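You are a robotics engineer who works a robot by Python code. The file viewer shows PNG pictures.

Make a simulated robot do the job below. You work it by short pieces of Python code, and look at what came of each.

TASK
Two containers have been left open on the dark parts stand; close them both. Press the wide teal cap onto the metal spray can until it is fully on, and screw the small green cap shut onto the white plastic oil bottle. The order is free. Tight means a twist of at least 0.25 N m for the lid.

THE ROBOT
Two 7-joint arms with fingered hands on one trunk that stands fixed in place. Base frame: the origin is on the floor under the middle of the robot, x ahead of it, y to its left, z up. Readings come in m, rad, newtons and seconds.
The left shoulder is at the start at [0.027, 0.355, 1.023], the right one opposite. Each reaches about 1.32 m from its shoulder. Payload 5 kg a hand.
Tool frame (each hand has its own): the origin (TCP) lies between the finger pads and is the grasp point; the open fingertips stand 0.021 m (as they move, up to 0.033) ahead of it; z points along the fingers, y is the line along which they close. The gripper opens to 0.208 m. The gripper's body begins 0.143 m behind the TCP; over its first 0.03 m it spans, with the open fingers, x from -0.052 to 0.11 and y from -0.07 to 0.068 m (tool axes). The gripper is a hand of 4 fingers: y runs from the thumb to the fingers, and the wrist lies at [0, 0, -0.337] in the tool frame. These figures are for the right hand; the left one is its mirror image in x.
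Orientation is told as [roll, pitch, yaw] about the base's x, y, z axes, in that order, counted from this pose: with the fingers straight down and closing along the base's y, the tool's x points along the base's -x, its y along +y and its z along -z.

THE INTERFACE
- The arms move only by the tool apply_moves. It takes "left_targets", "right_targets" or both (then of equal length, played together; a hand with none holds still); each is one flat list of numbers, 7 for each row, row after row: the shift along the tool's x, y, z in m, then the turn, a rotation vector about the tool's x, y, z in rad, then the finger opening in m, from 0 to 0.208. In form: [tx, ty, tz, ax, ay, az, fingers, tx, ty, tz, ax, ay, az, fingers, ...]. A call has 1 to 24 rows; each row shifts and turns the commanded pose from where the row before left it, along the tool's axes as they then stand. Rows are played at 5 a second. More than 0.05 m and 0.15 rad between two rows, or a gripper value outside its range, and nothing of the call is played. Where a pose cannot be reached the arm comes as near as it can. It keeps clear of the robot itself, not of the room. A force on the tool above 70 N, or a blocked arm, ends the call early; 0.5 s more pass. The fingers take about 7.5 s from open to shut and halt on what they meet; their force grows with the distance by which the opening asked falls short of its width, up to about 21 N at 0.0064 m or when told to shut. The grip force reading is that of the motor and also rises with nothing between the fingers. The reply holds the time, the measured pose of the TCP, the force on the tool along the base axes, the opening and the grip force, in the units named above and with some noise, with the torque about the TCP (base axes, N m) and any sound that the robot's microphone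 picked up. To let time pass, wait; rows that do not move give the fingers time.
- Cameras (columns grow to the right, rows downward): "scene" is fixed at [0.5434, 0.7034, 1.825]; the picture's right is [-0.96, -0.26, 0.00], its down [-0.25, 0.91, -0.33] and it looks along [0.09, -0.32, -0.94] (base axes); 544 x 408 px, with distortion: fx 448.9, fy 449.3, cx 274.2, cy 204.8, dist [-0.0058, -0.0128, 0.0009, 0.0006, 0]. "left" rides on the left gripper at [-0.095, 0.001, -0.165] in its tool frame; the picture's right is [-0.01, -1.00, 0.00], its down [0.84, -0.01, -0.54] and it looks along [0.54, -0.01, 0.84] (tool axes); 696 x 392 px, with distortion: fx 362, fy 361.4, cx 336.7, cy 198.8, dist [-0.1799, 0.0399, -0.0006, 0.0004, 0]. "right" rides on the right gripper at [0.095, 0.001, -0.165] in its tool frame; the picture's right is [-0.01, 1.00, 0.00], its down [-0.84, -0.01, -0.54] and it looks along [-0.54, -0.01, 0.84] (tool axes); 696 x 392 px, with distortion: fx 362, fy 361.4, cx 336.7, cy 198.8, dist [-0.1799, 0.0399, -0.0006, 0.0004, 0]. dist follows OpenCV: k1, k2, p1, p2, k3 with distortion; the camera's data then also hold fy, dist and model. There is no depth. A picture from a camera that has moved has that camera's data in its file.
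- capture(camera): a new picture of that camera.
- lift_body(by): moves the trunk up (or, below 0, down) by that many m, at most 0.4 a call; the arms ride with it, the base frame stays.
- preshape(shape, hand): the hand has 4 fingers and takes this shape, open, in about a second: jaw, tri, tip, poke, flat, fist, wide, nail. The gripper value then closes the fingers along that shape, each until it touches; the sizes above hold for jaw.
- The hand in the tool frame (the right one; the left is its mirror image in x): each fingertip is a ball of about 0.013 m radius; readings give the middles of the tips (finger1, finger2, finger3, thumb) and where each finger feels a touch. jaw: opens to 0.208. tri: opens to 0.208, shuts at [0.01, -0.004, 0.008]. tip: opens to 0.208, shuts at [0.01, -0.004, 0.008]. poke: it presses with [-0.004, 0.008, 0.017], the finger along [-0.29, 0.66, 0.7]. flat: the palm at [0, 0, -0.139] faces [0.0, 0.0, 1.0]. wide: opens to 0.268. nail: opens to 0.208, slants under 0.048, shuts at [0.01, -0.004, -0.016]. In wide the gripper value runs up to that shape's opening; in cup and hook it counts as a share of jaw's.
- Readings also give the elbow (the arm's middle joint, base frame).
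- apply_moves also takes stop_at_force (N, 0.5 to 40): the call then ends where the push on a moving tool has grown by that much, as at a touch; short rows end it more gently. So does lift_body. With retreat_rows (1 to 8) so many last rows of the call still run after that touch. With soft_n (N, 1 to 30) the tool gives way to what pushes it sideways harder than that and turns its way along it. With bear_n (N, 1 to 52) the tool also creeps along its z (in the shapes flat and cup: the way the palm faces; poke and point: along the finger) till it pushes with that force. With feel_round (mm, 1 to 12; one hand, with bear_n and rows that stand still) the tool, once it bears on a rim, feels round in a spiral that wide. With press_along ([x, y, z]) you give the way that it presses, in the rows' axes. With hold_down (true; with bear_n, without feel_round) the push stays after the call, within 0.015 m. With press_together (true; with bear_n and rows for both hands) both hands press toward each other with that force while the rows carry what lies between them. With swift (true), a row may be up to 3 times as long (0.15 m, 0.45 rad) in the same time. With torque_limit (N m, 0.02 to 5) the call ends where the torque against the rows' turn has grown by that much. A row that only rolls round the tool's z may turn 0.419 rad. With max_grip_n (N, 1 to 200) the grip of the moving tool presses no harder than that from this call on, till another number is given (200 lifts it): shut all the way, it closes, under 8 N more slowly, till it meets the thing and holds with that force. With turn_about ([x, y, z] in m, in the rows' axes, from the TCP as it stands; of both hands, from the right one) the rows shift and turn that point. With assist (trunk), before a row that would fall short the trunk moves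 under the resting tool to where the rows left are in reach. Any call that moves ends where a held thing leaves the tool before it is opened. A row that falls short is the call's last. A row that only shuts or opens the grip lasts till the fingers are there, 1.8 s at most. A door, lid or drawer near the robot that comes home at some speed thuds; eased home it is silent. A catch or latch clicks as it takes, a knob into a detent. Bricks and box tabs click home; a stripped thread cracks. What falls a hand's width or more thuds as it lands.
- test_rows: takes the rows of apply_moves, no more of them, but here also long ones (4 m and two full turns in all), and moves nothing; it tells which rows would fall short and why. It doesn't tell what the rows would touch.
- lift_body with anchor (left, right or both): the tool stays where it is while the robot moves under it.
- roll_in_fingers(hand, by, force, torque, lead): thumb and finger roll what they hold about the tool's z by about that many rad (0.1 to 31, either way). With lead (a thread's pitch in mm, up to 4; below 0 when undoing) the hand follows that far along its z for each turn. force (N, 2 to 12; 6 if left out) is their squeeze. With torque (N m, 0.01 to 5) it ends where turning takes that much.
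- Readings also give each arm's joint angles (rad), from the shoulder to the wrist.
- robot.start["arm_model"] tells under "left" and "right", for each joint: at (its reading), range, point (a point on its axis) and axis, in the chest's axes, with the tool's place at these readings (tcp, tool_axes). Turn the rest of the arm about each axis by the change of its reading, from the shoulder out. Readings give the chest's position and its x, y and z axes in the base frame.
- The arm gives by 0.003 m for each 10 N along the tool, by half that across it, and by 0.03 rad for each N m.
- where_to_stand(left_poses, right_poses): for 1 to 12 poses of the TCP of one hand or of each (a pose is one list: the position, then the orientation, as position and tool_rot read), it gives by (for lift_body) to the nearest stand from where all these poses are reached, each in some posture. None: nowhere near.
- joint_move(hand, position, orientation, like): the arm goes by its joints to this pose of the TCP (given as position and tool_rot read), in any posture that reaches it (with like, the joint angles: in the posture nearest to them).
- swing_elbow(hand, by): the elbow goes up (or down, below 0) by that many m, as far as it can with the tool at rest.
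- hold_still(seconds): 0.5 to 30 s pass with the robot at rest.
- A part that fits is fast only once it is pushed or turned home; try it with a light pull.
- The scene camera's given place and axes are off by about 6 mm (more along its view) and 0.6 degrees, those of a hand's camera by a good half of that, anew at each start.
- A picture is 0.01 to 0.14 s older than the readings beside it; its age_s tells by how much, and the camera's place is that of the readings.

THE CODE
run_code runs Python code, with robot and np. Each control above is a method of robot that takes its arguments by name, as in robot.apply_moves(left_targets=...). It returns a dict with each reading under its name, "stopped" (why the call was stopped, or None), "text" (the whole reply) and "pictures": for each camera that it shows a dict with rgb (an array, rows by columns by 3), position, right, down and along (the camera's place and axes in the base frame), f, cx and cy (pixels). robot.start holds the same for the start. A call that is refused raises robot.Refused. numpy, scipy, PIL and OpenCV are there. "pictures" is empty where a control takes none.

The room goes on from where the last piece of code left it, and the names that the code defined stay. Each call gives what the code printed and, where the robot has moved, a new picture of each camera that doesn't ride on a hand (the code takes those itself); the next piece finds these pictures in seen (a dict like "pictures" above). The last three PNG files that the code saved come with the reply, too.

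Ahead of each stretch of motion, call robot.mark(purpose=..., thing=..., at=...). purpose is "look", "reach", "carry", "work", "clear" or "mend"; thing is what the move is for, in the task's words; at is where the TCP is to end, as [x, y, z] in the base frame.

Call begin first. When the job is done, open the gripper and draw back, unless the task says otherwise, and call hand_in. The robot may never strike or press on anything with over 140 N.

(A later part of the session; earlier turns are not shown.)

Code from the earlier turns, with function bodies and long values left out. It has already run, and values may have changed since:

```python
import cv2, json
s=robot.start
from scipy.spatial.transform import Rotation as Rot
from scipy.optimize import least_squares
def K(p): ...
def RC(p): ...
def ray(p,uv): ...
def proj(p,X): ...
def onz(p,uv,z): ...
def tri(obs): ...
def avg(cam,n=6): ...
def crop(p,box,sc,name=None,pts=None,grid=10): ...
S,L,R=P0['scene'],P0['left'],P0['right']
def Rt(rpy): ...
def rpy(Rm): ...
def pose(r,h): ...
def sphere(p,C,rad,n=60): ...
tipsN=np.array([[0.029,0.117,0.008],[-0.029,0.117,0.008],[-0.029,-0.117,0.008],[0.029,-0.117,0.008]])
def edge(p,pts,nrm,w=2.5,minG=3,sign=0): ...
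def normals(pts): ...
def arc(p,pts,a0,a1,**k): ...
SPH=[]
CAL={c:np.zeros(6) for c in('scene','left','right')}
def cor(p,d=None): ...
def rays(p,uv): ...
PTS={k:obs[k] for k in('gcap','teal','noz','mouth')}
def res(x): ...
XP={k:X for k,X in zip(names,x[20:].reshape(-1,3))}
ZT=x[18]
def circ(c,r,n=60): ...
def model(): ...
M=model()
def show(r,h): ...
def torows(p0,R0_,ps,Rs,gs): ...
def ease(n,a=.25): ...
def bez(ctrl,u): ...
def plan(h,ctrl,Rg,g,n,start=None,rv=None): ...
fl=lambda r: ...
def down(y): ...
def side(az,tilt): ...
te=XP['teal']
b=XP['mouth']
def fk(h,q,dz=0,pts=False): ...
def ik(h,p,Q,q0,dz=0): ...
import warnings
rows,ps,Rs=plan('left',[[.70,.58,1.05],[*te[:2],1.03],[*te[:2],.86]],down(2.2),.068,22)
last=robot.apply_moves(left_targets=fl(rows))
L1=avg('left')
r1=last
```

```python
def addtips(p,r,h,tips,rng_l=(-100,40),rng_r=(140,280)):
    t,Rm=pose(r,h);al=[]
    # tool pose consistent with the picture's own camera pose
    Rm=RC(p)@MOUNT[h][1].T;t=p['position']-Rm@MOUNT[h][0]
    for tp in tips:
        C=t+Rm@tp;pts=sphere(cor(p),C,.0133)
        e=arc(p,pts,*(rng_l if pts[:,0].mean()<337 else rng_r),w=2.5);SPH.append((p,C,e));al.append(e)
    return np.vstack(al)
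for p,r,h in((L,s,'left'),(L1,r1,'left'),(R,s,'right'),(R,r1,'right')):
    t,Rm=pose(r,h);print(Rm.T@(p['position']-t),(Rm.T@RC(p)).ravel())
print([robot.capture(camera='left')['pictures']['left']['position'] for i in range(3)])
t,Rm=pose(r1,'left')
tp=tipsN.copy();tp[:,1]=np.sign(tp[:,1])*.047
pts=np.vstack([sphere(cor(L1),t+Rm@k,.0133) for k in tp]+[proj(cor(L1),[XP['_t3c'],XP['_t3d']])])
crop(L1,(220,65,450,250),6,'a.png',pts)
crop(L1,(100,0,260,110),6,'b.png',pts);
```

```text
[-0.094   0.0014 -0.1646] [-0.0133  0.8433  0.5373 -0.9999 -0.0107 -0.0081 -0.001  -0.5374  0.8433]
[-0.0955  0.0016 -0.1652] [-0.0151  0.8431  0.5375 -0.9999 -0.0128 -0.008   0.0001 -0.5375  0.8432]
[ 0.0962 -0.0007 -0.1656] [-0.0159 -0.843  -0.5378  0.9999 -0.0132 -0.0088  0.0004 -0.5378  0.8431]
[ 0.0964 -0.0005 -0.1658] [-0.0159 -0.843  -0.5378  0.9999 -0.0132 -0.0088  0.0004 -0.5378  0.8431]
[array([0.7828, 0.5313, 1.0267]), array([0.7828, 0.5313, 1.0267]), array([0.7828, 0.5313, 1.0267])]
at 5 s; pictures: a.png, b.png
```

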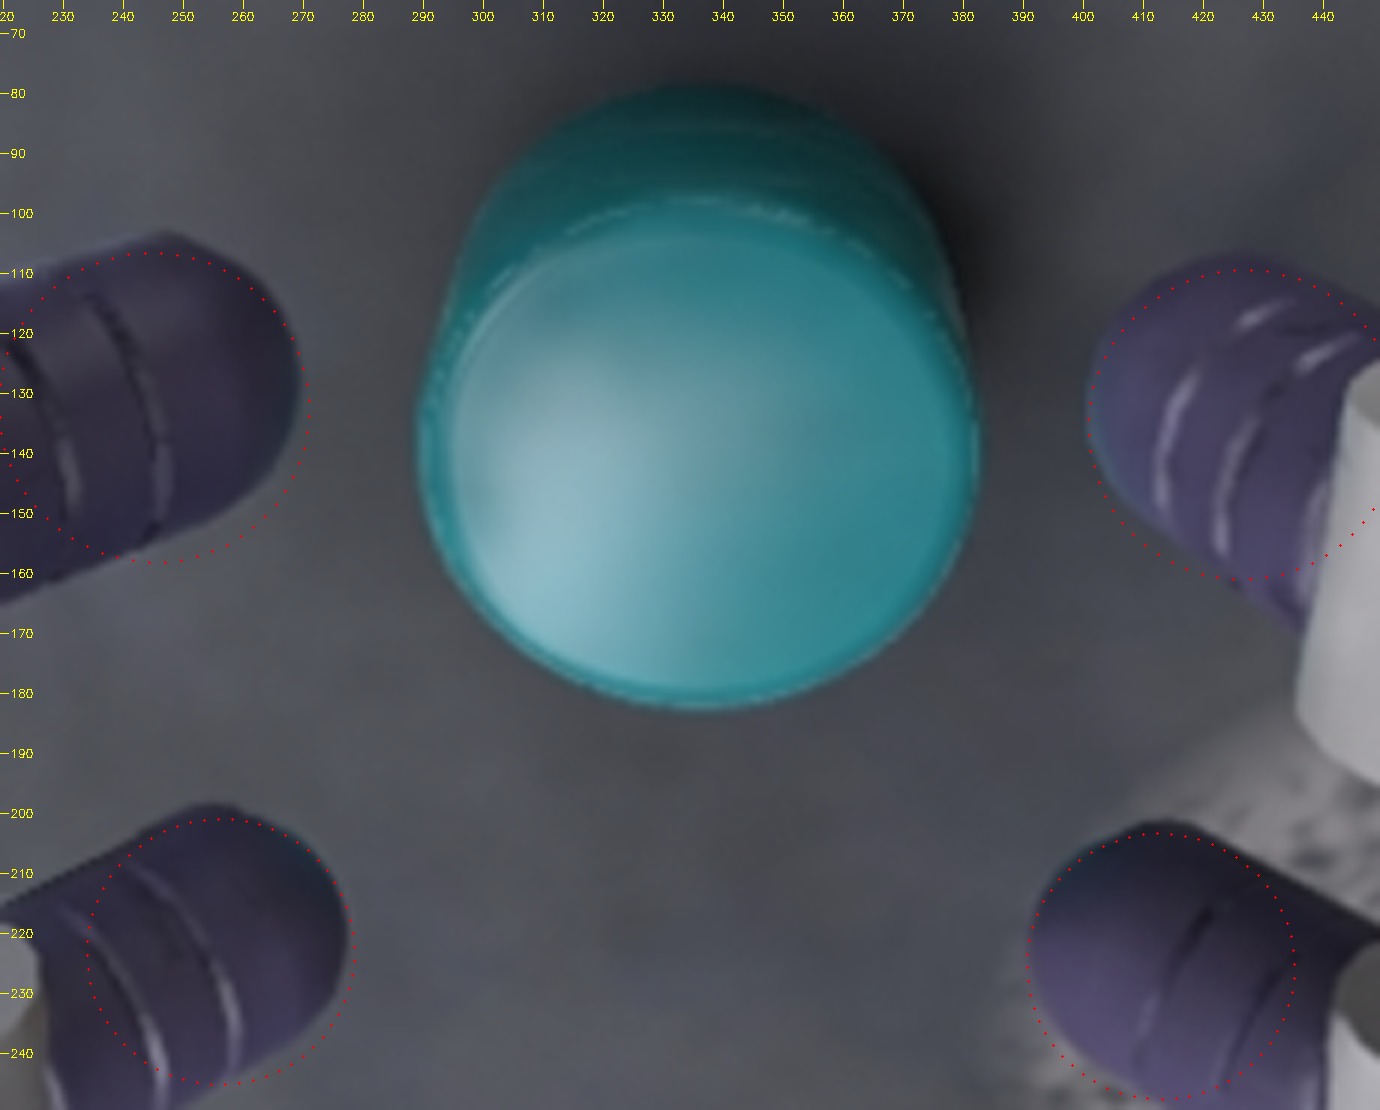

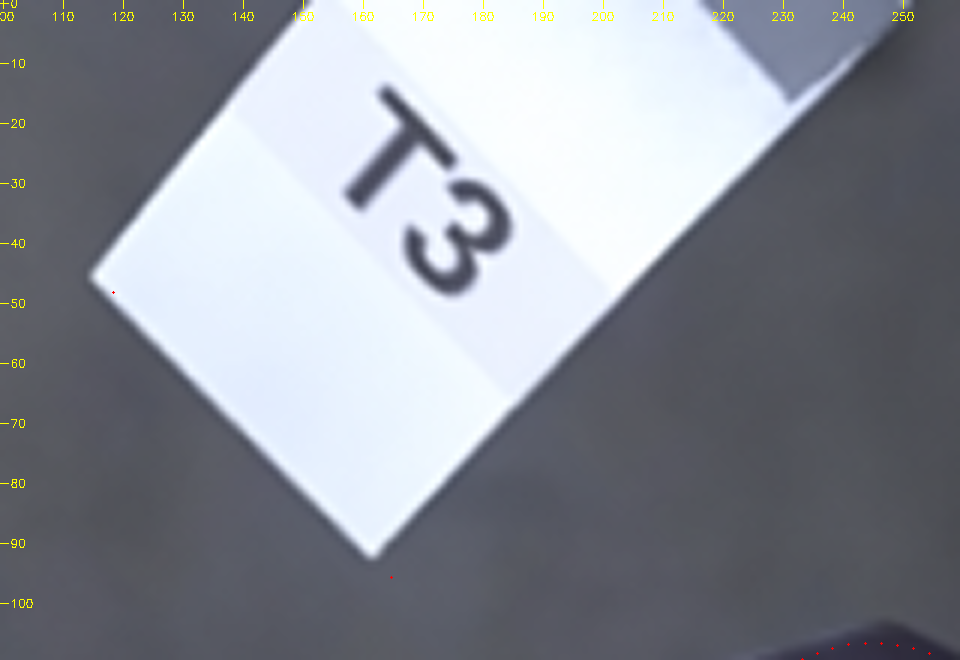

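```python
def mt(p,r,h):
    t,Rm=pose(r,h);return Rm.T@RC(p)
MOUNT={'left':(np.array([-.095,.0012,-.165]),Rot.from_matrix([mt(L,s,'left'),mt(L1,r1,'left')]).mean().as_matrix()),'right':(np.array([.095,.0008,-.165]),mt(R,s,'right'))}
def toolof(p):
    h=p['cam'];Rm=RC(p)@MOUNT[h][1].T;return p['position']-Rm@MOUNT[h][0],Rm
def toolcam(p):
    q=dict(p);h=p['cam'];q['position']=MOUNT[h][0];q['right'],q['down'],q['along']=MOUNT[h][1].T;return q
SP=[(toolcam(p),tipsN[i%4],e) for i,(p,C,e) in enumerate(SPH)]
for k in tp:
    pts=sphere(cor(L1),t+Rm@k,.0133)+(-.5,-2)
    SP.append((toolcam(L1),k,arc(L1,pts,*((-55,65) if pts[:,0].mean()<337 else (125,235)),w=2.5))))
PTS['_t3c'].append((L1,(161.4,93)));PTS['_t3d'].append((L1,(114.2,45.5)))
PICS=[S,L,R,L1]
PAR={'zt':ZT,'rad':.0133,'tx':te[0],'ty':te[1],'tzb':ZT,'trb':.032,'tzt':.798,'trt':.0315}
for k in PTS:
    for i in range(3):PAR[k+str(i)]=XP[k][i]
CIR=[]  # (picture, edge points, names of x,y,z,r)
def ell(cx,cy,a,b_,n=72):
    t=np.linspace(0,2*np.pi,n,endpoint=False);return np.c_[cx+a*np.cos(t),cy+b_*np.sin(t)]
CIR.append((L1,arc(L1,ell(336,139.5,47,43),0,180),('tx','ty','tzt','trt')))
CIR.append((L1,arc(L1,ell(337,117.3,41,39),200,340,minG=1.5),('tx','ty','zt','trb')))
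CIR.append((R,arc(R,proj(cor(R),circ([*te[:2],.798],.0315)),0,180,w=2),('tx','ty','tzt','trt')))
CIR.append((R,arc(R,proj(cor(R),circ([*te[:2],ZT],.032)),190,350,w=2),('tx','ty','zt','trb')))
CIR.append((S,arc(S,proj(cor(S),circ([*te[:2],.798],.0315)),160,320,w=2),('tx','ty','tzt','trt')))
CIR.append((S,arc(S,proj(cor(S),circ([*te[:2],ZT],.032)),10,110,w=1.5,minG=1.5),('tx','ty','zt','trb')))
def ncoord(p,uv):
    x=cv2.undistortPointsIter(np.array(uv,float).reshape(-1,1,2),K(p),np.array(p['dist']),None,None,(3,50,1e-9))[:,0]
    d=np.c_[x,np.ones(len(x))];return d/np.linalg.norm(d,axis=1)[:,None]
def circres(o,d,c,r):
    k=(c[2]-o[2])/d[:,2];X=o+d*k[:,None];v=X[:,:2]-c[:2];n=np.linalg.norm(v,axis=1);u=v/n[:,None]
    du=np.sum(d[:,:2]*u,1)
    return (n-r)*np.abs(d[:,2])/np.sqrt(d[:,2]**2+du**2)/k
def BA(showk=()):
    ks=list(PAR);hp=[p for p in PICS if p['cam']!='scene'];n0=18+6*len(hp)
    pt=[(k,p,ncoord(p,uv)[0]) for k in PTS for p,uv in PTS[k]]
    sp=[(p,C,ncoord(p,e)) for p,C,e in SP if len(e)];ci=[(p,ncoord(p,e),nm) for p,e,nm in CIR if len(e)]
    RCs={id(p):RC(p) for p in PICS}
    def cams(x):
        D={c:(x[6*i:6*i+3],Rot.from_rotvec(x[6*i+3:6*i+6]).as_matrix()) for i,c in enumerate(CAL)};Q={};j=18
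        for p in PICS:
            o=p['position'];Rc=RCs[id(p)]
            if p['cam']!='scene':
                o=o+x[j:j+3];Rc=Rot.from_rotvec(x[j+3:j+6]).as_matrix()@Rc;j+=6
            d=D[p['cam']];Q[id(p)]=(o+Rc@d[0],Rc@d[1])
        return D,Q
    def f(x):
        D,Q=cams(x);V=dict(zip(ks,x[n0:]));o=[]
        for i,c in enumerate(CAL):o.append(x[6*i:6*i+6]/(np.array([.005,.005,.008,.008,.008,.008])*(1 if c=='scene' else .55)))
        o.append(x[18:n0]/np.tile([.0005]*3+[.001]*3,len(hp)))
        for k,p,d in pt:
            c,Rc=Q[id(p)];v=Rc.T@(np.array([V[k+str(i)] for i in range(3)])-c);o.append((v[:2]/v[2]-d[:2]/d[2])*d[2]*p['f']/.35)
        o.append([(V[k+'2']-V['zt']-.0003)/.0003 for k in PTS if k[0]=='_'])
        for p,C,d in sp:
            m=MOUNT[p['cam']];dd=D[p['cam']];o.append((np.linalg.norm(np.cross(d@(m[1]@dd[1]).T,C-m[0]-m[1]@dd[0]),axis=1)-V['rad'])/.001)
        o.append([(V['rad']-.013)/.0003])
        for p,d,nm in ci:
            c,Rc=Q[id(p)];o.append(circres(c,d@Rc.T,np.array([V[k] for k in nm[:3]]),V[nm[3]])*p['f']/.9)
        return np.concatenate(o)
    x0=np.r_[np.concatenate(list(CAL.values())),np.zeros(n0-18),[PAR[k] for k in ks]]
    so=least_squares(f,x0,loss='soft_l1',x_scale=.001,max_nfev=30);x=so.x;sd=np.sqrt(np.diag(np.linalg.pinv(so.jac.T@so.jac)))
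    for i,c in enumerate(CAL):CAL[c]=x[6*i:6*i+6];print(c,CAL[c],sd[6*i:6*i+6])
    for j,p in enumerate(hp):p['dp']=x[18+6*j:24+6*j];print(p['cam'],p['dp'])
    PAR.update(zip(ks,x[n0:]));print('cost',so.cost)
    print({k:(round(float(PAR[k]),4),round(float(e),4)) for k,e in zip(ks,sd[n0:]) if k[:-1] not in PTS or k[:-1] in showk})
BA(('gcap','teal','noz','mouth'))
```

```text
Traceback (most recent call last):
  File "code15", line 12
    SP.append((toolcam(L1),k,arc(L1,pts,*((-55,65) if pts[:,0].mean()<337 else (125,235)),w=2.5))))
                                                                                                  ^
SyntaxError: unmatched ')'
at 5 s; pictures: none, as the robot has not moved
```

```python
def mt(p,r,h):
    t,Rm=pose(r,h);return Rm.T@RC(p)
MOUNT={'left':(np.array([-.095,.0012,-.165]),Rot.from_matrix([mt(L,s,'left'),mt(L1,r1,'left')]).mean().as_matrix()),'right':(np.array([.095,.0008,-.165]),mt(R,s,'right'))}
def toolof(p):
    h=p['cam'];Rm=RC(p)@MOUNT[h][1].T;return p['position']-Rm@MOUNT[h][0],Rm
def toolcam(p):
    q=dict(p);h=p['cam'];q['position']=MOUNT[h][0];q['right'],q['down'],q['along']=MOUNT[h][1].T;return q
SP=[(toolcam(p),tipsN[i%4],e) for i,(p,C,e) in enumerate(SPH)]
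for k in tp:
    pts=sphere(cor(L1),t+Rm@k,.0133)+(-.5,-2)
    SP.append((toolcam(L1),k,arc(L1,pts,*((-55,65) if pts[:,0].mean()<337 else (125,235)),w=2.5)))
PTS['_t3c'].append((L1,(161.4,93)));PTS['_t3d'].append((L1,(114.2,45.5)))
PICS=[S,L,R,L1]
PAR={'zt':ZT,'rad':.0133,'tx':te[0],'ty':te[1],'trb':.032,'tzt':.798,'trt':.0315}
for k in PTS:
    for i in range(3):PAR[k+str(i)]=XP[k][i]
CIR=[]  # (picture, edge points, names of x,y,z,r)
def ell(cx,cy,a,b_,n=72):
    t=np.linspace(0,2*np.pi,n,endpoint=False);return np.c_[cx+a*np.cos(t),cy+b_*np.sin(t)]
CIR.append((L1,arc(L1,ell(336,139.5,47,43),0,180),('tx','ty','tzt','trt')))
CIR.append((L1,arc(L1,ell(337,117.3,41,39),200,340,minG=1.5),('tx','ty','zt','trb')))
CIR.append((R,arc(R,proj(cor(R),circ([*te[:2],.798],.0315)),0,180,w=2),('tx','ty','tzt','trt')))
CIR.append((R,arc(R,proj(cor(R),circ([*te[:2],ZT],.032)),190,350,w=2),('tx','ty','zt','trb')))
CIR.append((S,arc(S,proj(cor(S),circ([*te[:2],.798],.0315)),160,320,w=2),('tx','ty','tzt','trt')))
CIR.append((S,arc(S,proj(cor(S),circ([*te[:2],ZT],.032)),10,110,w=1.5,minG=1.5),('tx','ty','zt','trb')))
def ncoord(p,uv):
    x=cv2.undistortPointsIter(np.array(uv,float).reshape(-1,1,2),K(p),np.array(p['dist']),None,None,(3,50,1e-9))[:,0]
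    d=np.c_[x,np.ones(len(x))];return d/np.linalg.norm(d,axis=1)[:,None]
def circres(o,d,c,r):
    k=(c[2]-o[2])/d[:,2];X=o+d*k[:,None];v=X[:,:2]-c[:2];n=np.linalg.norm(v,axis=1);u=v/n[:,None]
    du=np.sum(d[:,:2]*u,1)
    return (n-r)*np.abs(d[:,2])/np.sqrt(d[:,2]**2+du**2)/k
def BA(showk=()):
    ks=list(PAR);hp=[p for p in PICS if p['cam']!='scene'];n0=18+6*len(hp)
    pt=[(k,p,ncoord(p,uv)[0]) for k in PTS for p,uv in PTS[k]]
    sp=[(p,C,ncoord(p,e)) for p,C,e in SP if len(e)];ci=[(p,ncoord(p,e),nm) for p,e,nm in CIR if len(e)]
    RCs={id(p):RC(p) for p in PICS}
    def cams(x):
        D={c:(x[6*i:6*i+3],Rot.from_rotvec(x[6*i+3:6*i+6]).as_matrix()) for i,c in enumerate(CAL)};Q={};j=18
        for p in PICS:
            o=p['position'];Rc=RCs[id(p)]
            if p['cam']!='scene':
                o=o+x[j:j+3];Rc=Rot.from_rotvec(x[j+3:j+6]).as_matrix()@Rc;j+=6
            d=D[p['cam']];Q[id(p)]=(o+Rc@d[0],Rc@d[1])
        return D,Q
    def f(x):
        D,Q=cams(x);V=dict(zip(ks,x[n0:]));o=[]
        for i,c in enumerate(CAL):o.append(x[6*i:6*i+6]/(np.array([.005,.005,.008,.008,.008,.008])*(1 if c=='scene' else .55)))
        o.append(x[18:n0]/np.tile([.0005]*3+[.001]*3,len(hp)))
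        for k,p,d in pt:
            c,Rc=Q[id(p)];v=Rc.T@(np.array([V[k+str(i)] for i in range(3)])-c);o.append((v[:2]/v[2]-d[:2]/d[2])*d[2]*p['f']/.35)
        o.append([(V[k+'2']-V['zt']-.0003)/.0003 for k in PTS if k[0]=='_'])
        for p,C,d in sp:
            m=MOUNT[p['cam']];dd=D[p['cam']];o.append((np.linalg.norm(np.cross(d@(m[1]@dd[1]).T,C-m[0]-m[1]@dd[0]),axis=1)-V['rad'])/.001)
        o.append([(V['rad']-.013)/.0003])
        for p,d,nm in ci:
            c,Rc=Q[id(p)];o.append(circres(c,d@Rc.T,np.array([V[k] for k in nm[:3]]),V[nm[3]])*p['f']/.9)
        return np.concatenate(o)
    x0=np.r_[np.concatenate(list(CAL.values())),np.zeros(n0-18),[PAR[k] for k in ks]]
    so=least_squares(f,x0,loss='soft_l1',x_scale=.001,max_nfev=30);x=so.x;sd=np.sqrt(np.diag(np.linalg.pinv(so.jac.T@so.jac)))
    for i,c in enumerate(CAL):CAL[c]=x[6*i:6*i+6];print(c,CAL[c],sd[6*i:6*i+6])
    for j,p in enumerate(hp):p['dp']=x[18+6*j:24+6*j];print(p['cam'],p['dp'])
    PAR.update(zip(ks,x[n0:]));print('cost',so.cost)
    print({k:(round(float(PAR[k]),4),round(float(e),4)) for k,e in zip(ks,sd[n0:]) if k[:-1] not in PTS or k[:-1] in showk})
BA(('gcap','teal','noz','mouth'))
```

```text
scene [ 0.0011  0.0045  0.0009 -0.0087 -0.0028 -0.0015] [0.0032 0.0056 0.0019 0.0052 0.0029 0.0024]
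left [ 0.0016 -0.0019 -0.002   0.0019 -0.0037 -0.0018] [0.0004 0.0005 0.0004 0.0025 0.0018 0.0011]
right [ 0.0016  0.0032 -0.0052 -0.0014 -0.0042 -0.0018] [0.0007 0.0005 0.0004 0.0022 0.0025 0.0014]
left [-0.0001  0.0001  0.0001 -0.0001  0.0002  0.0001]
right [ 0.0001  0.0001 -0.      0.0001 -0.0002 -0.0002]
left [-0.     -0.0002 -0.0001 -0.0002 -0.     -0.0001]
cost 36.51031565514188
{'zt': (0.7593, 0.0011), 'rad': (0.013, 0.0001), 'tx': (0.8386, 0.0007), 'ty': (0.4561, 0.0008), 'trb': (0.0325, 0.0003), 'tzt': (0.8024, 0.0015), 'trt': (0.0314, 0.0003), 'gcap0': (0.6456, 0.0007), 'gcap1': (0.5886, 0.0009), 'gcap2': (0.7752, 0.0016), 'teal0': (0.8386, 0.0011), 'teal1': (0.4555, 0.001), 'teal2': (0.8021, 0.0017), 'noz0': (0.7642, 0.0009), 'noz1': (0.609, 0.0012), 'noz2': (0.9191, 0.0016), 'mouth0': (0.5747, 0.0007), 'mouth1': (0.6793, 0.0013), 'mouth2': (0.9291, 0.0019)}
at 5 s; pictures: none, as the robot has not moved
```

```python
def cap1(h):
    p=robot.capture(camera=h)['pictures'][h];p['cam']=h;return p
def shot(h,n=5):
    p=avg(h,n);p['cam']=h;return p
def cur(h): return toolof(cap1(h))
def brief(r,h):
    for l in r['text'].split('\n'):
        o='right' if h=='left' else 'left'
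        if not l.startswith((o,'chest','trunk')) or h=='both':print(l)
c=cur('left');print(c[0],rpy(c[1]))
g=np.array([PAR['tx'],PAR['ty'],.796])
robot.mark(purpose='reach',thing='wide teal cap',at=fl(g))
rows,ps,Rs=plan('left',[g],down(2.2),[.068,.068,.066,.063,.06,.056],6,start=c)
rows=np.vstack([rows,[0,0,0,0,0,0,0]])
last=robot.apply_moves(left_targets=fl(rows));brief(last,'left')
L2=shot('left');r2=last;print(toolof(L2)[0],rpy(toolof(L2)[1]))
R2=shot('right')
Mt=np.vstack([circ([PAR['tx'],PAR['ty'],PAR['zt']],PAR['trb']),circ([PAR['tx'],PAR['ty'],PAR['tzt']],PAR['trt'])])
crop(L2,(200,60,480,290),5,'a.png',proj(cor(L2),Mt),grid=20);
crop(R2,(300,215,500,350),6,'b.png',proj(cor(R2),Mt));
```

```text
[0.8388 0.4555 0.8612] [ 0.0026 -0.0049  2.1989]
max step 0.014 0.001
time_s: 7.5
left_position: [0.8401, 0.457, 0.7935]
left_tool_rot: [-0.004, 0.006, 2.198]
left_contact_force: [0.5, 0.4, -0.8]
left_ft_torque: [0.02, 0.06, 0.02]
left_opening: 0.0375
left_grip_force: 14.8
left_shape: jaw
left_fingertips: [[-0.0299, 0.0311, 0.0077], [0.0293, 0.0296, 0.0073], [0.0289, -0.03, 0.008], [-0.0303, -0.0301, 0.0084]]
left_touch: [[-0.0225, 0.023, 0.0082], [0.0221, 0.0242, 0.0077], [0.0229, -0.0218, 0.0079], [-0.0222, -0.0238, 0.0076]]
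left_joint angles: [-0.972, 2.543, 0.764, 1.306, -0.983, 1.295, 1.059]
left_elbow: [0.4062, 0.622, 1.2367]
left joints allow a turn about the tool's z of: [4.014, -1.92]
[0.8388 0.4558 0.7935] [-0.0029  0.0077  2.1984]
at 8 s; pictures: scene, a.png, b.png
```

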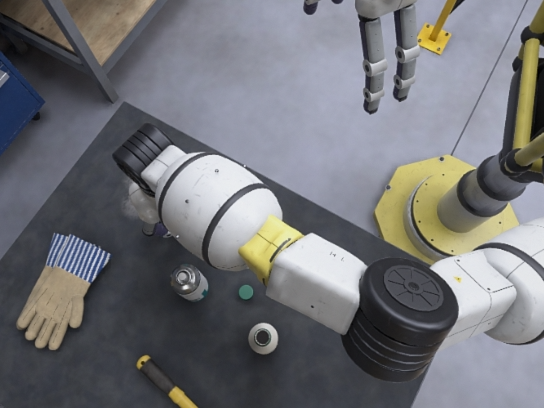

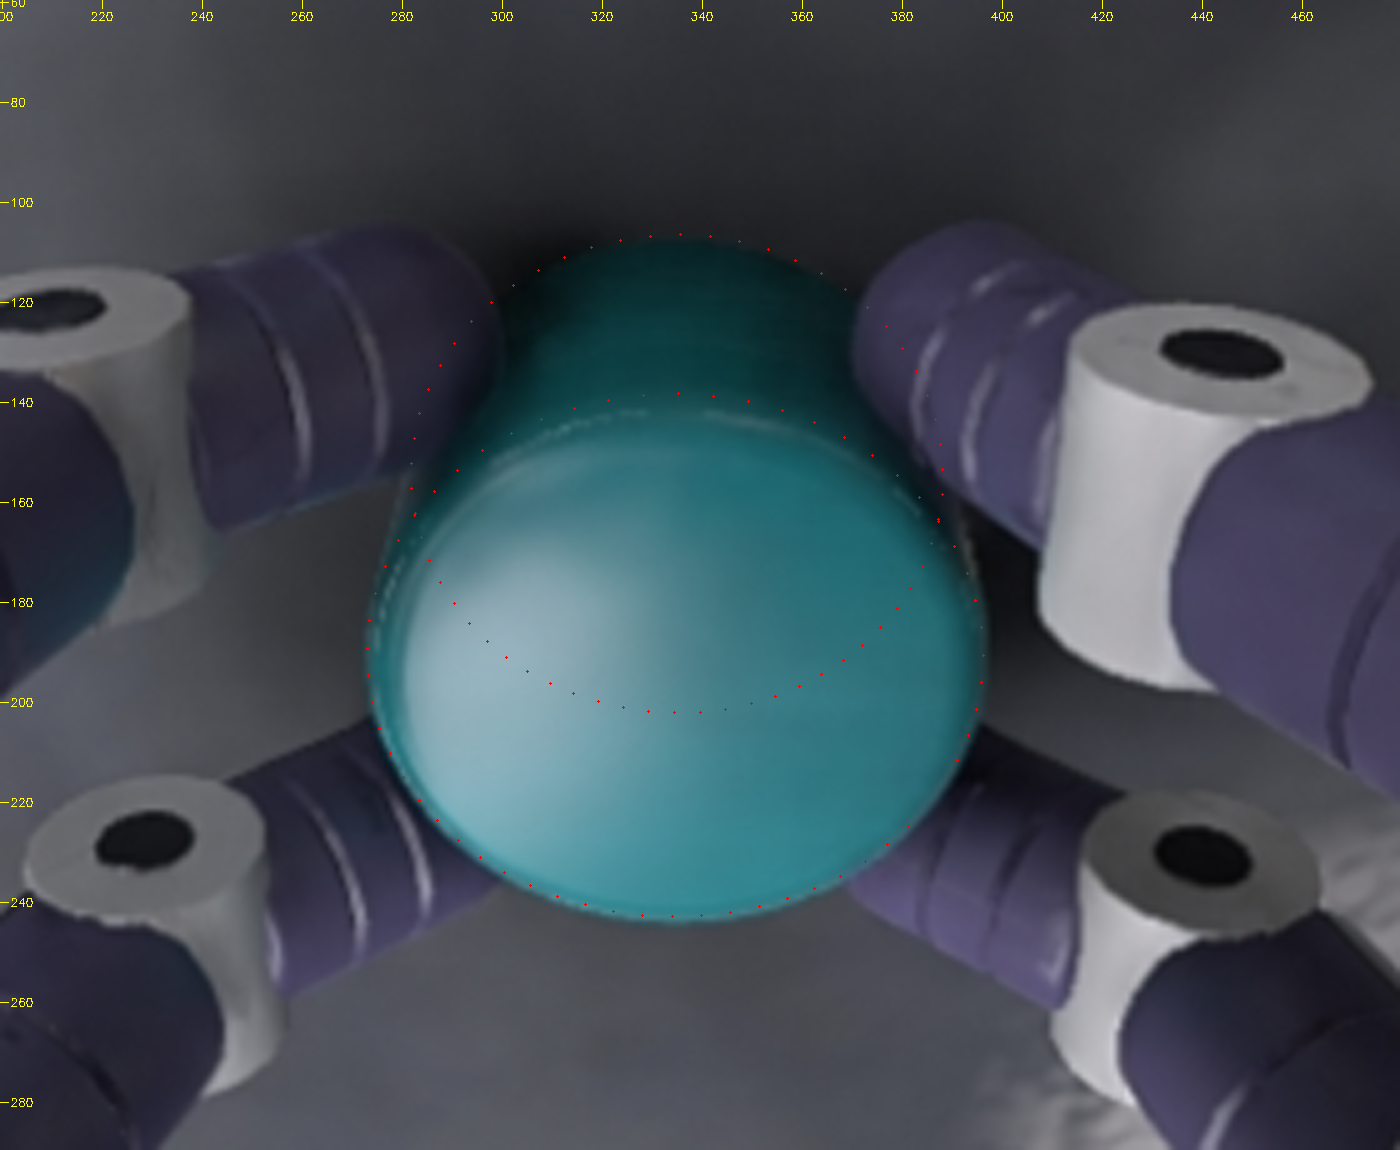

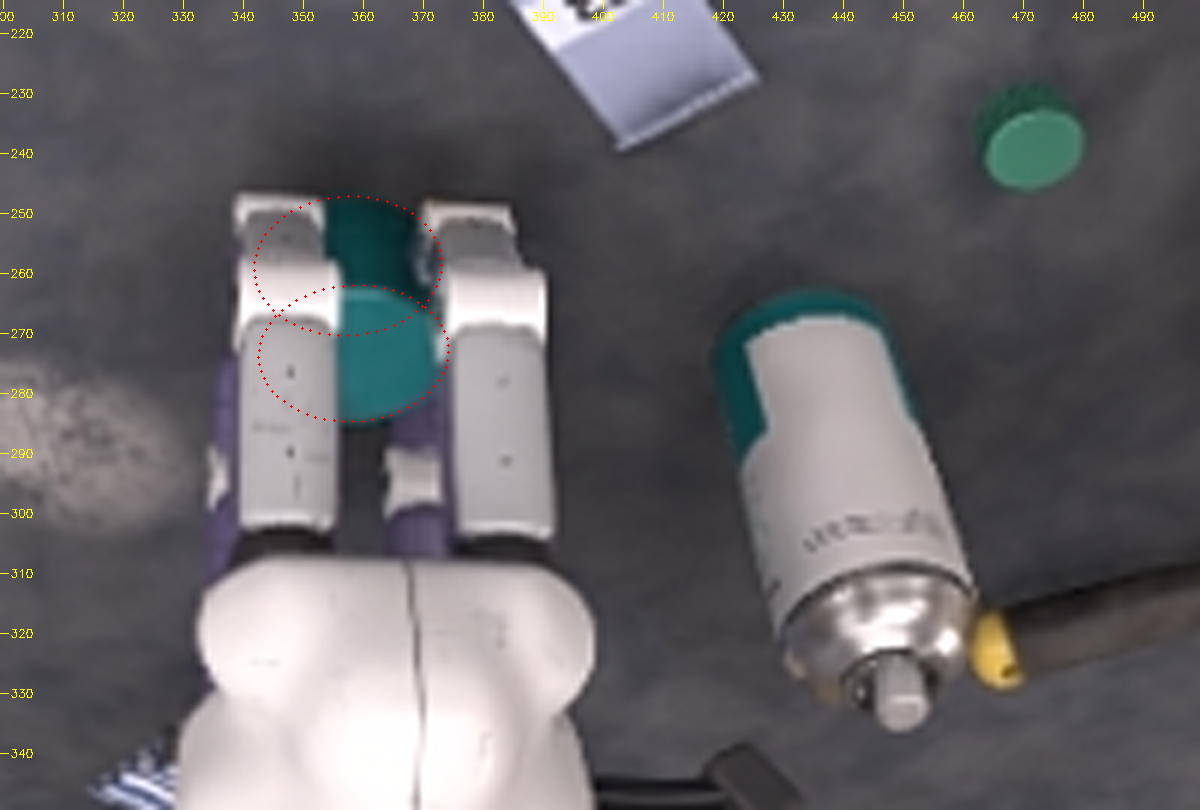

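```python
def compose(c,rows):
    p,Q=c
    for r in np.reshape(rows,(-1,7)):p=p+Q@r[:3];Q=Q@Rot.from_rotvec(r[3:6]).as_matrix()
    return p,Q
CMD={'left':compose((np.array([*te[:2],.86]),down(2.2)),rows),'right':pose(s,'right')}
print(CMD['left'][0],rpy(CMD['left'][1]))
def go(h,rows,**k):
    global last
    last=robot.apply_moves(**{h+'_targets':fl(rows)},**k);CMD[h]=compose(CMD[h],rows);brief(last,h)
    c=cur(h);print('cam-tool',c[0],rpy(c[1]),'cmd',CMD[h][0],rpy(CMD[h][1]))
Rz=lambda a:Rot.from_rotvec([0,0,a]).as_matrix()
cn=np.array([PAR['noz0'],PAR['noz1']]);p0=CMD['left'][0];off=p0-toolof(L2)[0];print(off)
g=np.array([*cn,.964])+off*[1,1,0]
rows,ps,Rs=plan('left',[[*p0[:2],.96],[*(p0[:2]*.6+g[:2]*.4),1.0],[*g[:2],1.0],g],Rz(.45)@CMD['left'][1],0,14,start=CMD['left'])
print(np.c_[np.linalg.norm(ps[:,:2]-cn,axis=1),ps[:,2]-.0342].T)
robot.mark(purpose='carry',thing='wide teal cap',at=fl([*cn,.915]))
go('left',np.vstack([rows,np.zeros(7)]))
L3=shot('left');R3=shot('right');r3=last
Mc=np.vstack([circ([*cn,PAR['zt']],.031),circ([*cn,.886],.031),circ([*cn,.919],.008,20)])
T2=toolof(L2);Mh=(Mt-T2[0])@T2[1]
def held(p):
    T=toolof(p);return T[0]+Mh@T[1].T
crop(L3,(220,0,460,260),5,'a.png',proj(cor(L3),np.vstack([Mc,held(L3)])),grid=20);
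crop(R3,(390,250,530,392),7,'b.png',proj(cor(R3),np.vstack([Mc,held(L3)])));
```

```text
[0.8408 0.4555 0.7948] [-0.0025  0.0049  2.2011]
[ 0.002  -0.0002  0.0012]
max step 0.0295 0.043
[[0.1715 0.1712 0.17   0.1662 0.1594 0.1486 0.1328 0.1117 0.0862 0.0579
  0.0286 0.0091 0.0023 0.002 ]
 [0.7648 0.7774 0.7984 0.8276 0.8563 0.8837 0.9085 0.929  0.9436 0.9514
  0.9513 0.9439 0.934  0.9298]]
time_s: 10.8
left_position: [0.7648, 0.6088, 0.9642]
left_tool_rot: [-0.005, 0.003, 2.647]
left_contact_force: [-0.7, 0.7, 0.1]
left_ft_torque: [0.01, -0.01, 0.0]
left_opening: 0.0374
left_grip_force: 15.0
left_shape: jaw
left_fingertips: [[-0.0299, 0.0311, 0.0077], [0.0293, 0.0296, 0.0073], [0.0289, -0.03, 0.008], [-0.0303, -0.0301, 0.0084]]
left_touch: [[-0.0232, 0.0228, 0.0086], [0.0227, 0.0237, 0.0078], [0.0226, -0.0224, 0.0081], [-0.0232, -0.0229, 0.0075]]
left_joint angles: [-0.717, 2.349, 0.74, 1.295, -1.007, 1.566, 1.34]
left_elbow: [0.3023, 0.7017, 1.2806]
left joints allow a turn about the tool's z of: [4.363, -1.745]
cam-tool [0.7649 0.6076 0.9647] [-0.0036  0.005   2.6475] cmd [0.7662 0.6088 0.964 ] [-0.0025  0.0049  2.6511]
at 11 s; pictures: scene, a.png, b.png
```

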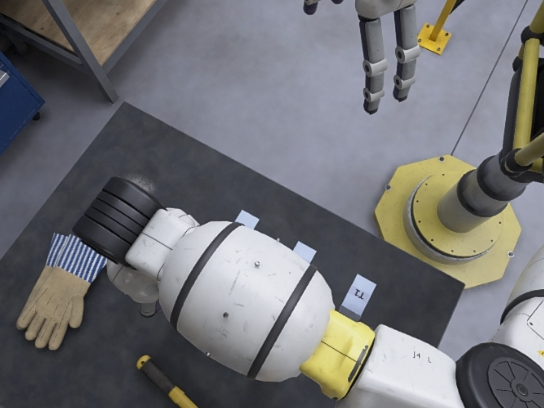

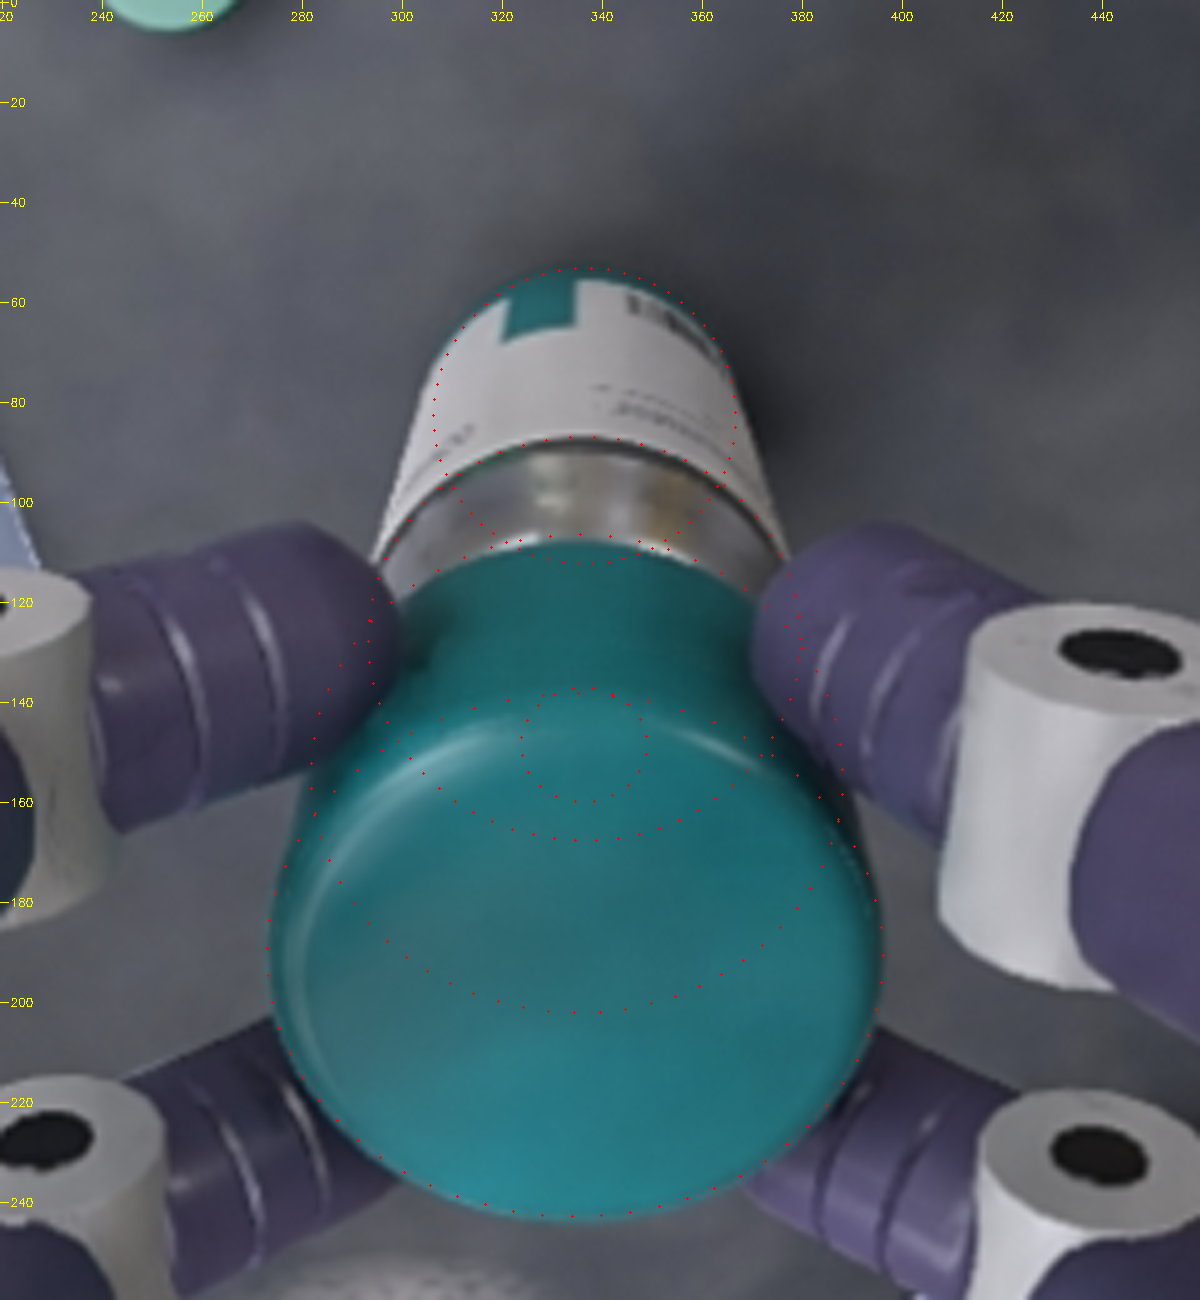

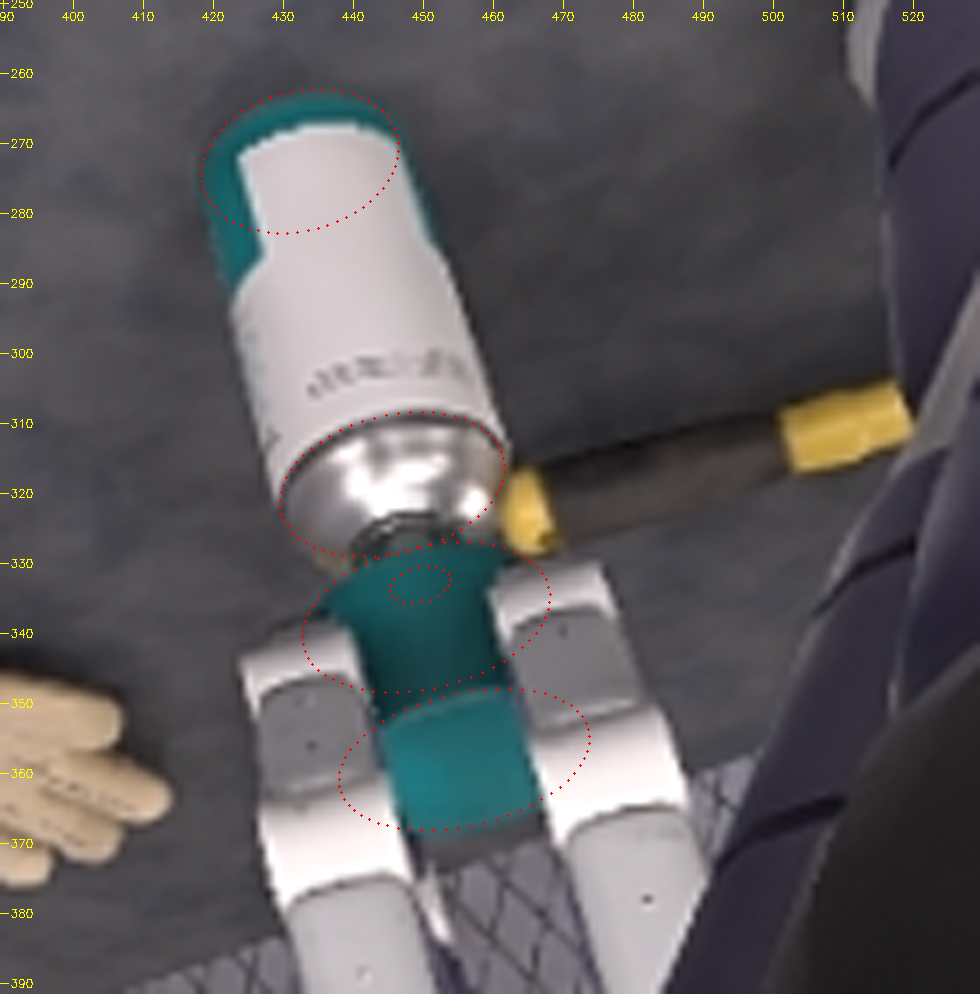

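```python
PICS.append(L3)
PAR.update(cx=cn[0],cy=cn[1],crb=.031,czr=.886,crr=.031)
for p in(L3,R):
    CIR.append((p,arc(p,proj(cor(p),circ([*cn,.886],.031)),200,340,w=1.8,sign=1),('cx','cy','czr','crr')))
    CIR.append((p,arc(p,proj(cor(p),circ([*cn,PAR['zt']],.031)),235,305,w=1.2,minG=1.5) if p is L3 else arc(p,proj(cor(p),circ([*cn,PAR['zt']],.031)),170,300,w=1.5),('cx','cy','zt','crb')))
CIR.append((L,arc(L,proj(cor(L),circ([*cn,PAR['zt']],.031)),120,185,w=1.8,minG=1.5),('cx','cy','zt','crb')))
CIR.append((S,arc(S,proj(cor(S),circ([*cn,.886],.031)),-20,100,w=1.8,sign=1),('cx','cy','czr','crr')))
BA(('gcap','noz','mouth'))
def cor2(p):
    q=dict(p)
    if 'dp' in p:
        q['position']=p['position']+p['dp'][:3];q['right'],q['down'],q['along']=(Rot.from_rotvec(p['dp'][3:]).as_matrix()@RC(p)).T
    return cor(q)
def fitc(p,e,z,r=None,x0=None):
    d=rays(p,e);o=p['position'];X=o+d*((z-o[2])/d[:,2])[:,None]
    so=least_squares(lambda x:circres(o,d,np.r_[x[:2],z],r or x[2])*p['f'],np.r_[x0 if x0 is not None else X[:,:2].mean(0),r or .02],loss='soft_l1',f_scale=.3,x_scale=.001)
    return so.x,round(float(np.std(so.fun)),2)
q=cor(L3);T=toolof(L3)
print('can rim in L3',fitc(q,CIR[-6][1],PAR['czr'],PAR['crr'],cn),fitc(q,CIR[-6][1],PAR['czr'],None,cn))
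H=held(L3);e=arc(L3,proj(q,H[:60]),235,305);print('cap bottom',fitc(q,e,H[:60,2].mean(),.0322,cn),H[:60].mean(0))
e=arc(L3,proj(q,H[60:]),0,180);print('cap top',fitc(q,e,H[60:,2].mean(),None,cn),H[60:].mean(0))
```

```text
scene [-0.0003  0.0026  0.0006 -0.0094 -0.0013 -0.002 ] [0.0029 0.0041 0.0018 0.004  0.0027 0.0023]
left [ 0.0014 -0.0024 -0.002  -0.0005 -0.0029 -0.002 ] [0.0004 0.0005 0.0004 0.002  0.0017 0.0011]
right [ 0.0021  0.0036 -0.0052  0.0004 -0.0062 -0.0021] [0.0007 0.0005 0.0004 0.002  0.0025 0.0014]
left [-0.      0.0001  0.0001 -0.      0.0001  0.0002]
right [ 0.0002  0.0001  0.     -0.     -0.0002 -0.0002]
left [-0.0001 -0.0009 -0.     -0.0005  0.0001 -0.0001]
left [-0.      0.0003 -0.0001  0.0002 -0.0001  0.0001]
cost 43.69724844071491
{'zt': (0.7593, 0.0011), 'rad': (0.013, 0.0001), 'tx': (0.8388, 0.0007), 'ty': (0.4548, 0.0008), 'trb': (0.0328, 0.0003), 'tzt': (0.8015, 0.0014), 'trt': (0.0315, 0.0003), 'gcap0': (0.6458, 0.0007), 'gcap1': (0.5874, 0.0009), 'gcap2': (0.7741, 0.0016), 'noz0': (0.7646, 0.0009), 'noz1': (0.6079, 0.001), 'noz2': (0.9182, 0.0015), 'mouth0': (0.575, 0.0006), 'mouth1': (0.6783, 0.0011), 'mouth2': (0.9279, 0.0016), 'cx': (0.7649, 0.0007), 'cy': (0.6084, 0.0006), 'crb': (0.0308, 0.0006), 'czr': (0.8849, 0.0013), 'crr': (0.0317, 0.0005)}
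can rim in L3 (array([0.7649, 0.608 , 0.0317]), 0.13) (array([0.7652, 0.6079, 0.032 ]), 0.11)
cap bottom (array([0.7649, 0.6076, 0.0322]), 0.12) [0.7645 0.6079 0.9304]
cap top (array([0.7651, 0.6075, 0.0314]), 0.25) [0.7646 0.6078 0.9735]
at 11 s; pictures: none, as the robot has not moved
```

```python
def shiftrows(h,ds,g):
    Q=CMD[h][1];return np.array([[*(Q.T@np.array(d,float)),0,0,0,g] for d in ds])
robot.mark(purpose='work',thing='wide teal cap onto the metal spray can',at=[.765,.608,.918])
rows=shiftrows('left',[[0,.0005,-.005]]+[[0,0,-.005]]*5+[[0,0,-.003]]*2+[[0,0,-.002]]*6,0)
go('left',rows,stop_at_force=8)
def lookcan():
    global L4,R4
    L4=shot('left');R4=shot('right');cn=[PAR['cx'],PAR['cy']]
    Mc=np.vstack([circ([*cn,PAR['zt']],.031),circ([*cn,PAR['czr']],PAR['crr'])])
    crop(L4,(220,0,460,260),4,'a.png',proj(cor(L4),np.vstack([Mc,held(L4)])),grid=20);
    crop(R4,(390,250,530,392),7,'b.png',proj(cor(R4),np.vstack([Mc,held(L4)])));
lookcan()
```

```text
time_s: 14.0
left_position: [0.7651, 0.6088, 0.9246]
left_tool_rot: [-0.005, 0.003, 2.645]
left_contact_force: [-1.2, 0.7, 0.9]
left_ft_torque: [0.03, 0.02, 0.01]
left_opening: 0.0375
left_grip_force: 20.9
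left_shape: jaw
left_fingertips: [[-0.0299, 0.0311, 0.0077], [0.0291, 0.0297, 0.007], [0.0283, -0.0286, 0.0072], [-0.0298, -0.0287, 0.0082]]
left_touch: [[-0.0229, 0.0228, 0.0086], [0.022, 0.0236, 0.0073], [0.023, -0.0221, 0.0069], [-0.023, -0.0233, 0.0083]]
left_joint angles: [-0.747, 2.327, 0.731, 1.339, -1.031, 1.513, 1.358]
left_elbow: [0.3009, 0.7084, 1.265]
left joints allow a turn about the tool's z of: [4.363, -1.745]
stopped in row 14 (left hand): the force on the tool changed by as much as was asked; the commanded pose now lies on the row's line, as far along as the tool got
cam-tool [0.7645 0.6086 0.9239] [-0.0058  0.0052  2.6471] cmd [0.7662 0.6093 0.916 ] [-0.0025  0.0049  2.6511]
at 14 s; pictures: scene, a.png, b.png
```

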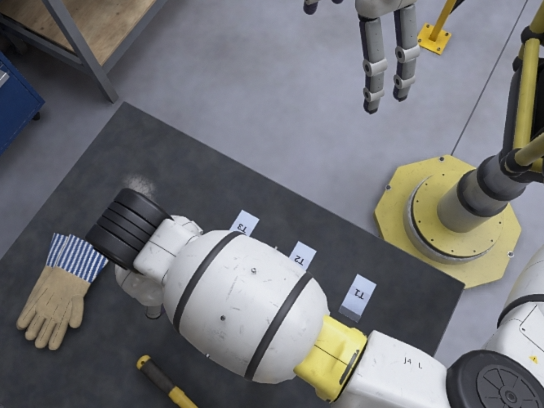

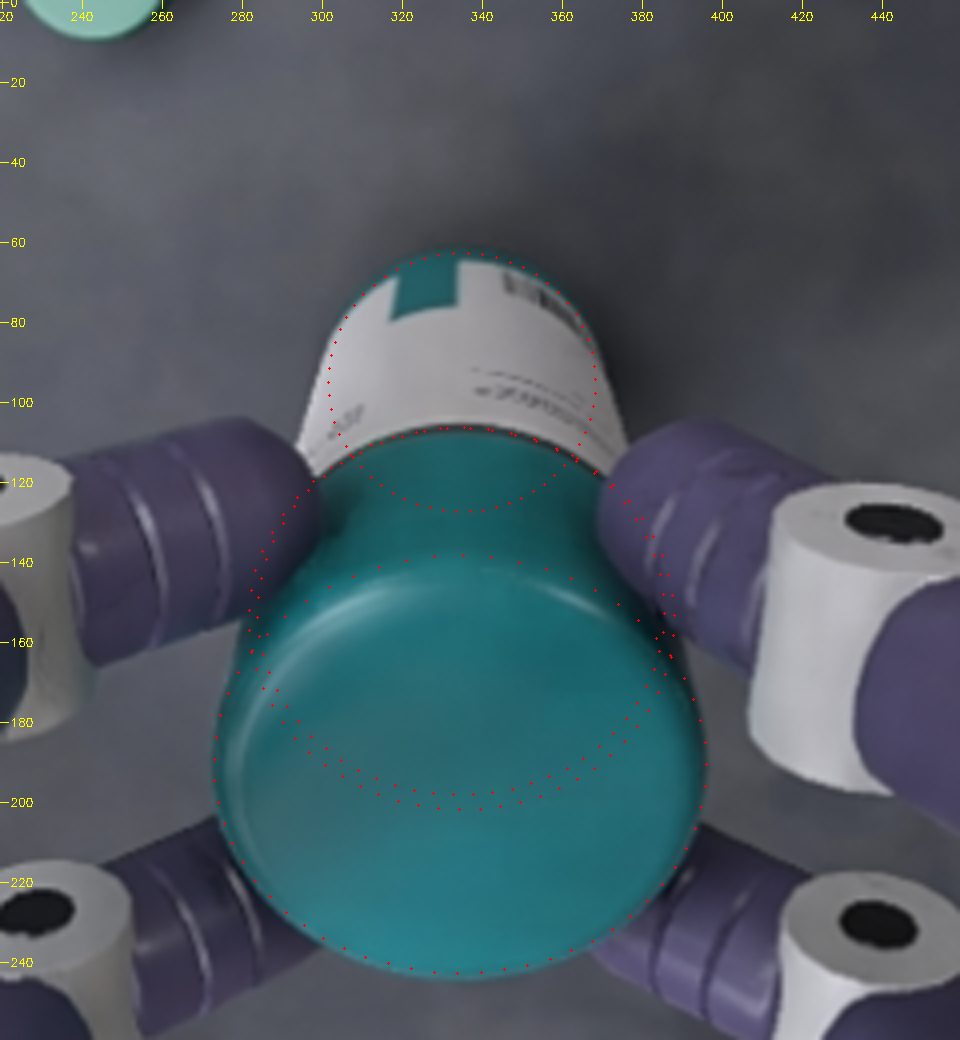

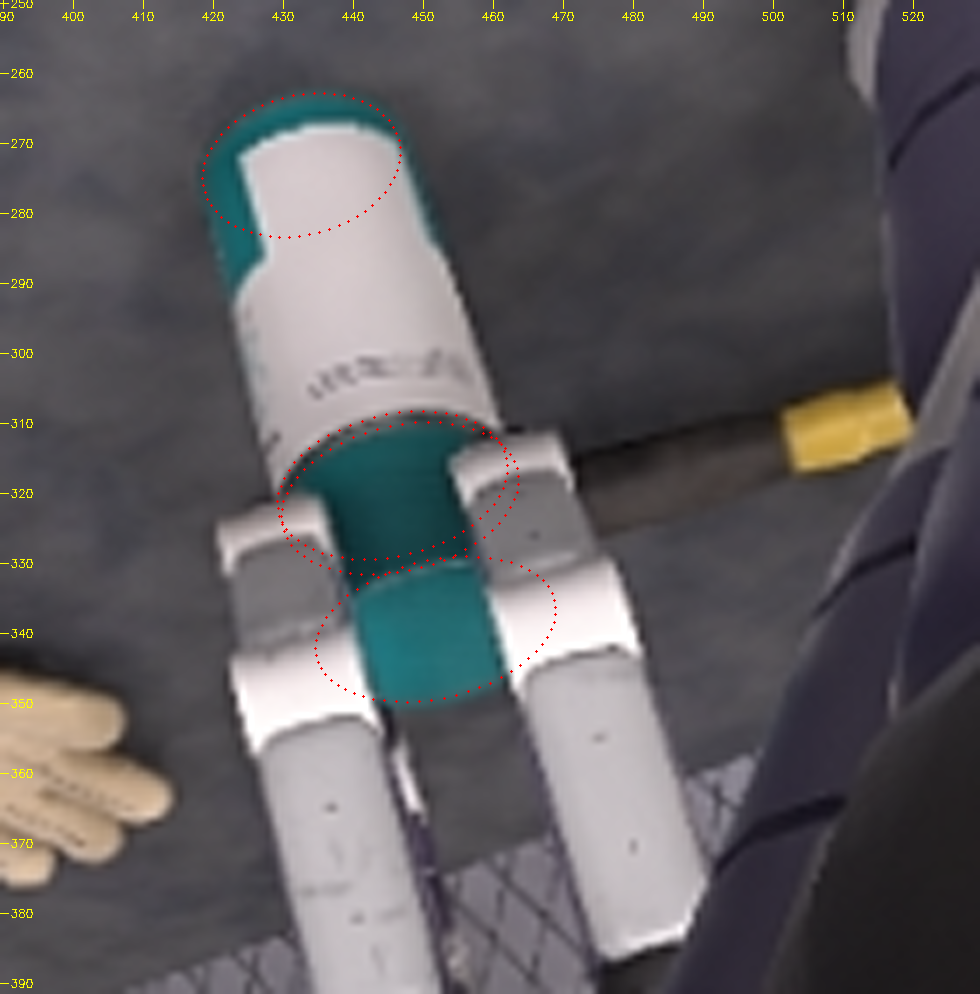

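```python
go('left',np.zeros((8,7)),bear_n=28)
lookcan()
```

```text
time_s: 15.8
left_position: [0.7653, 0.6077, 0.9203]
left_tool_rot: [-0.006, 0.009, 2.649]
left_contact_force: [-2.5, 5.2, 28.2]
left_mean force: [-1.75, 3.56, 21.44]
left_ft_torque: [0.2, 0.05, -0.13]
left_opening: 0.0385
left_grip_force: 20.7
left_shape: jaw
left_fingertips: [[-0.0296, 0.0301, 0.0069], [0.0284, 0.0296, 0.0073], [0.0295, -0.0297, 0.0065], [-0.0308, -0.0292, 0.0067]]
left_touch: [[-0.0229, 0.0219, 0.007], [0.0215, 0.0226, 0.007], [0.0232, -0.0233, 0.007], [-0.0238, -0.0228, 0.0072]]
left_joint angles: [-0.745, 2.323, 0.726, 1.346, -1.03, 1.503, 1.363]
left_elbow: [0.3005, 0.712, 1.2651]
left joints allow a turn about the tool's z of: [4.363, -1.745]
heard: snap
cam-tool [0.7637 0.6088 0.9213] [-0.007   0.0089  2.6502] cmd [0.7662 0.6093 0.916 ] [-0.0025  0.0049  2.6511]
at 16 s; pictures: scene, a.png, b.png
```

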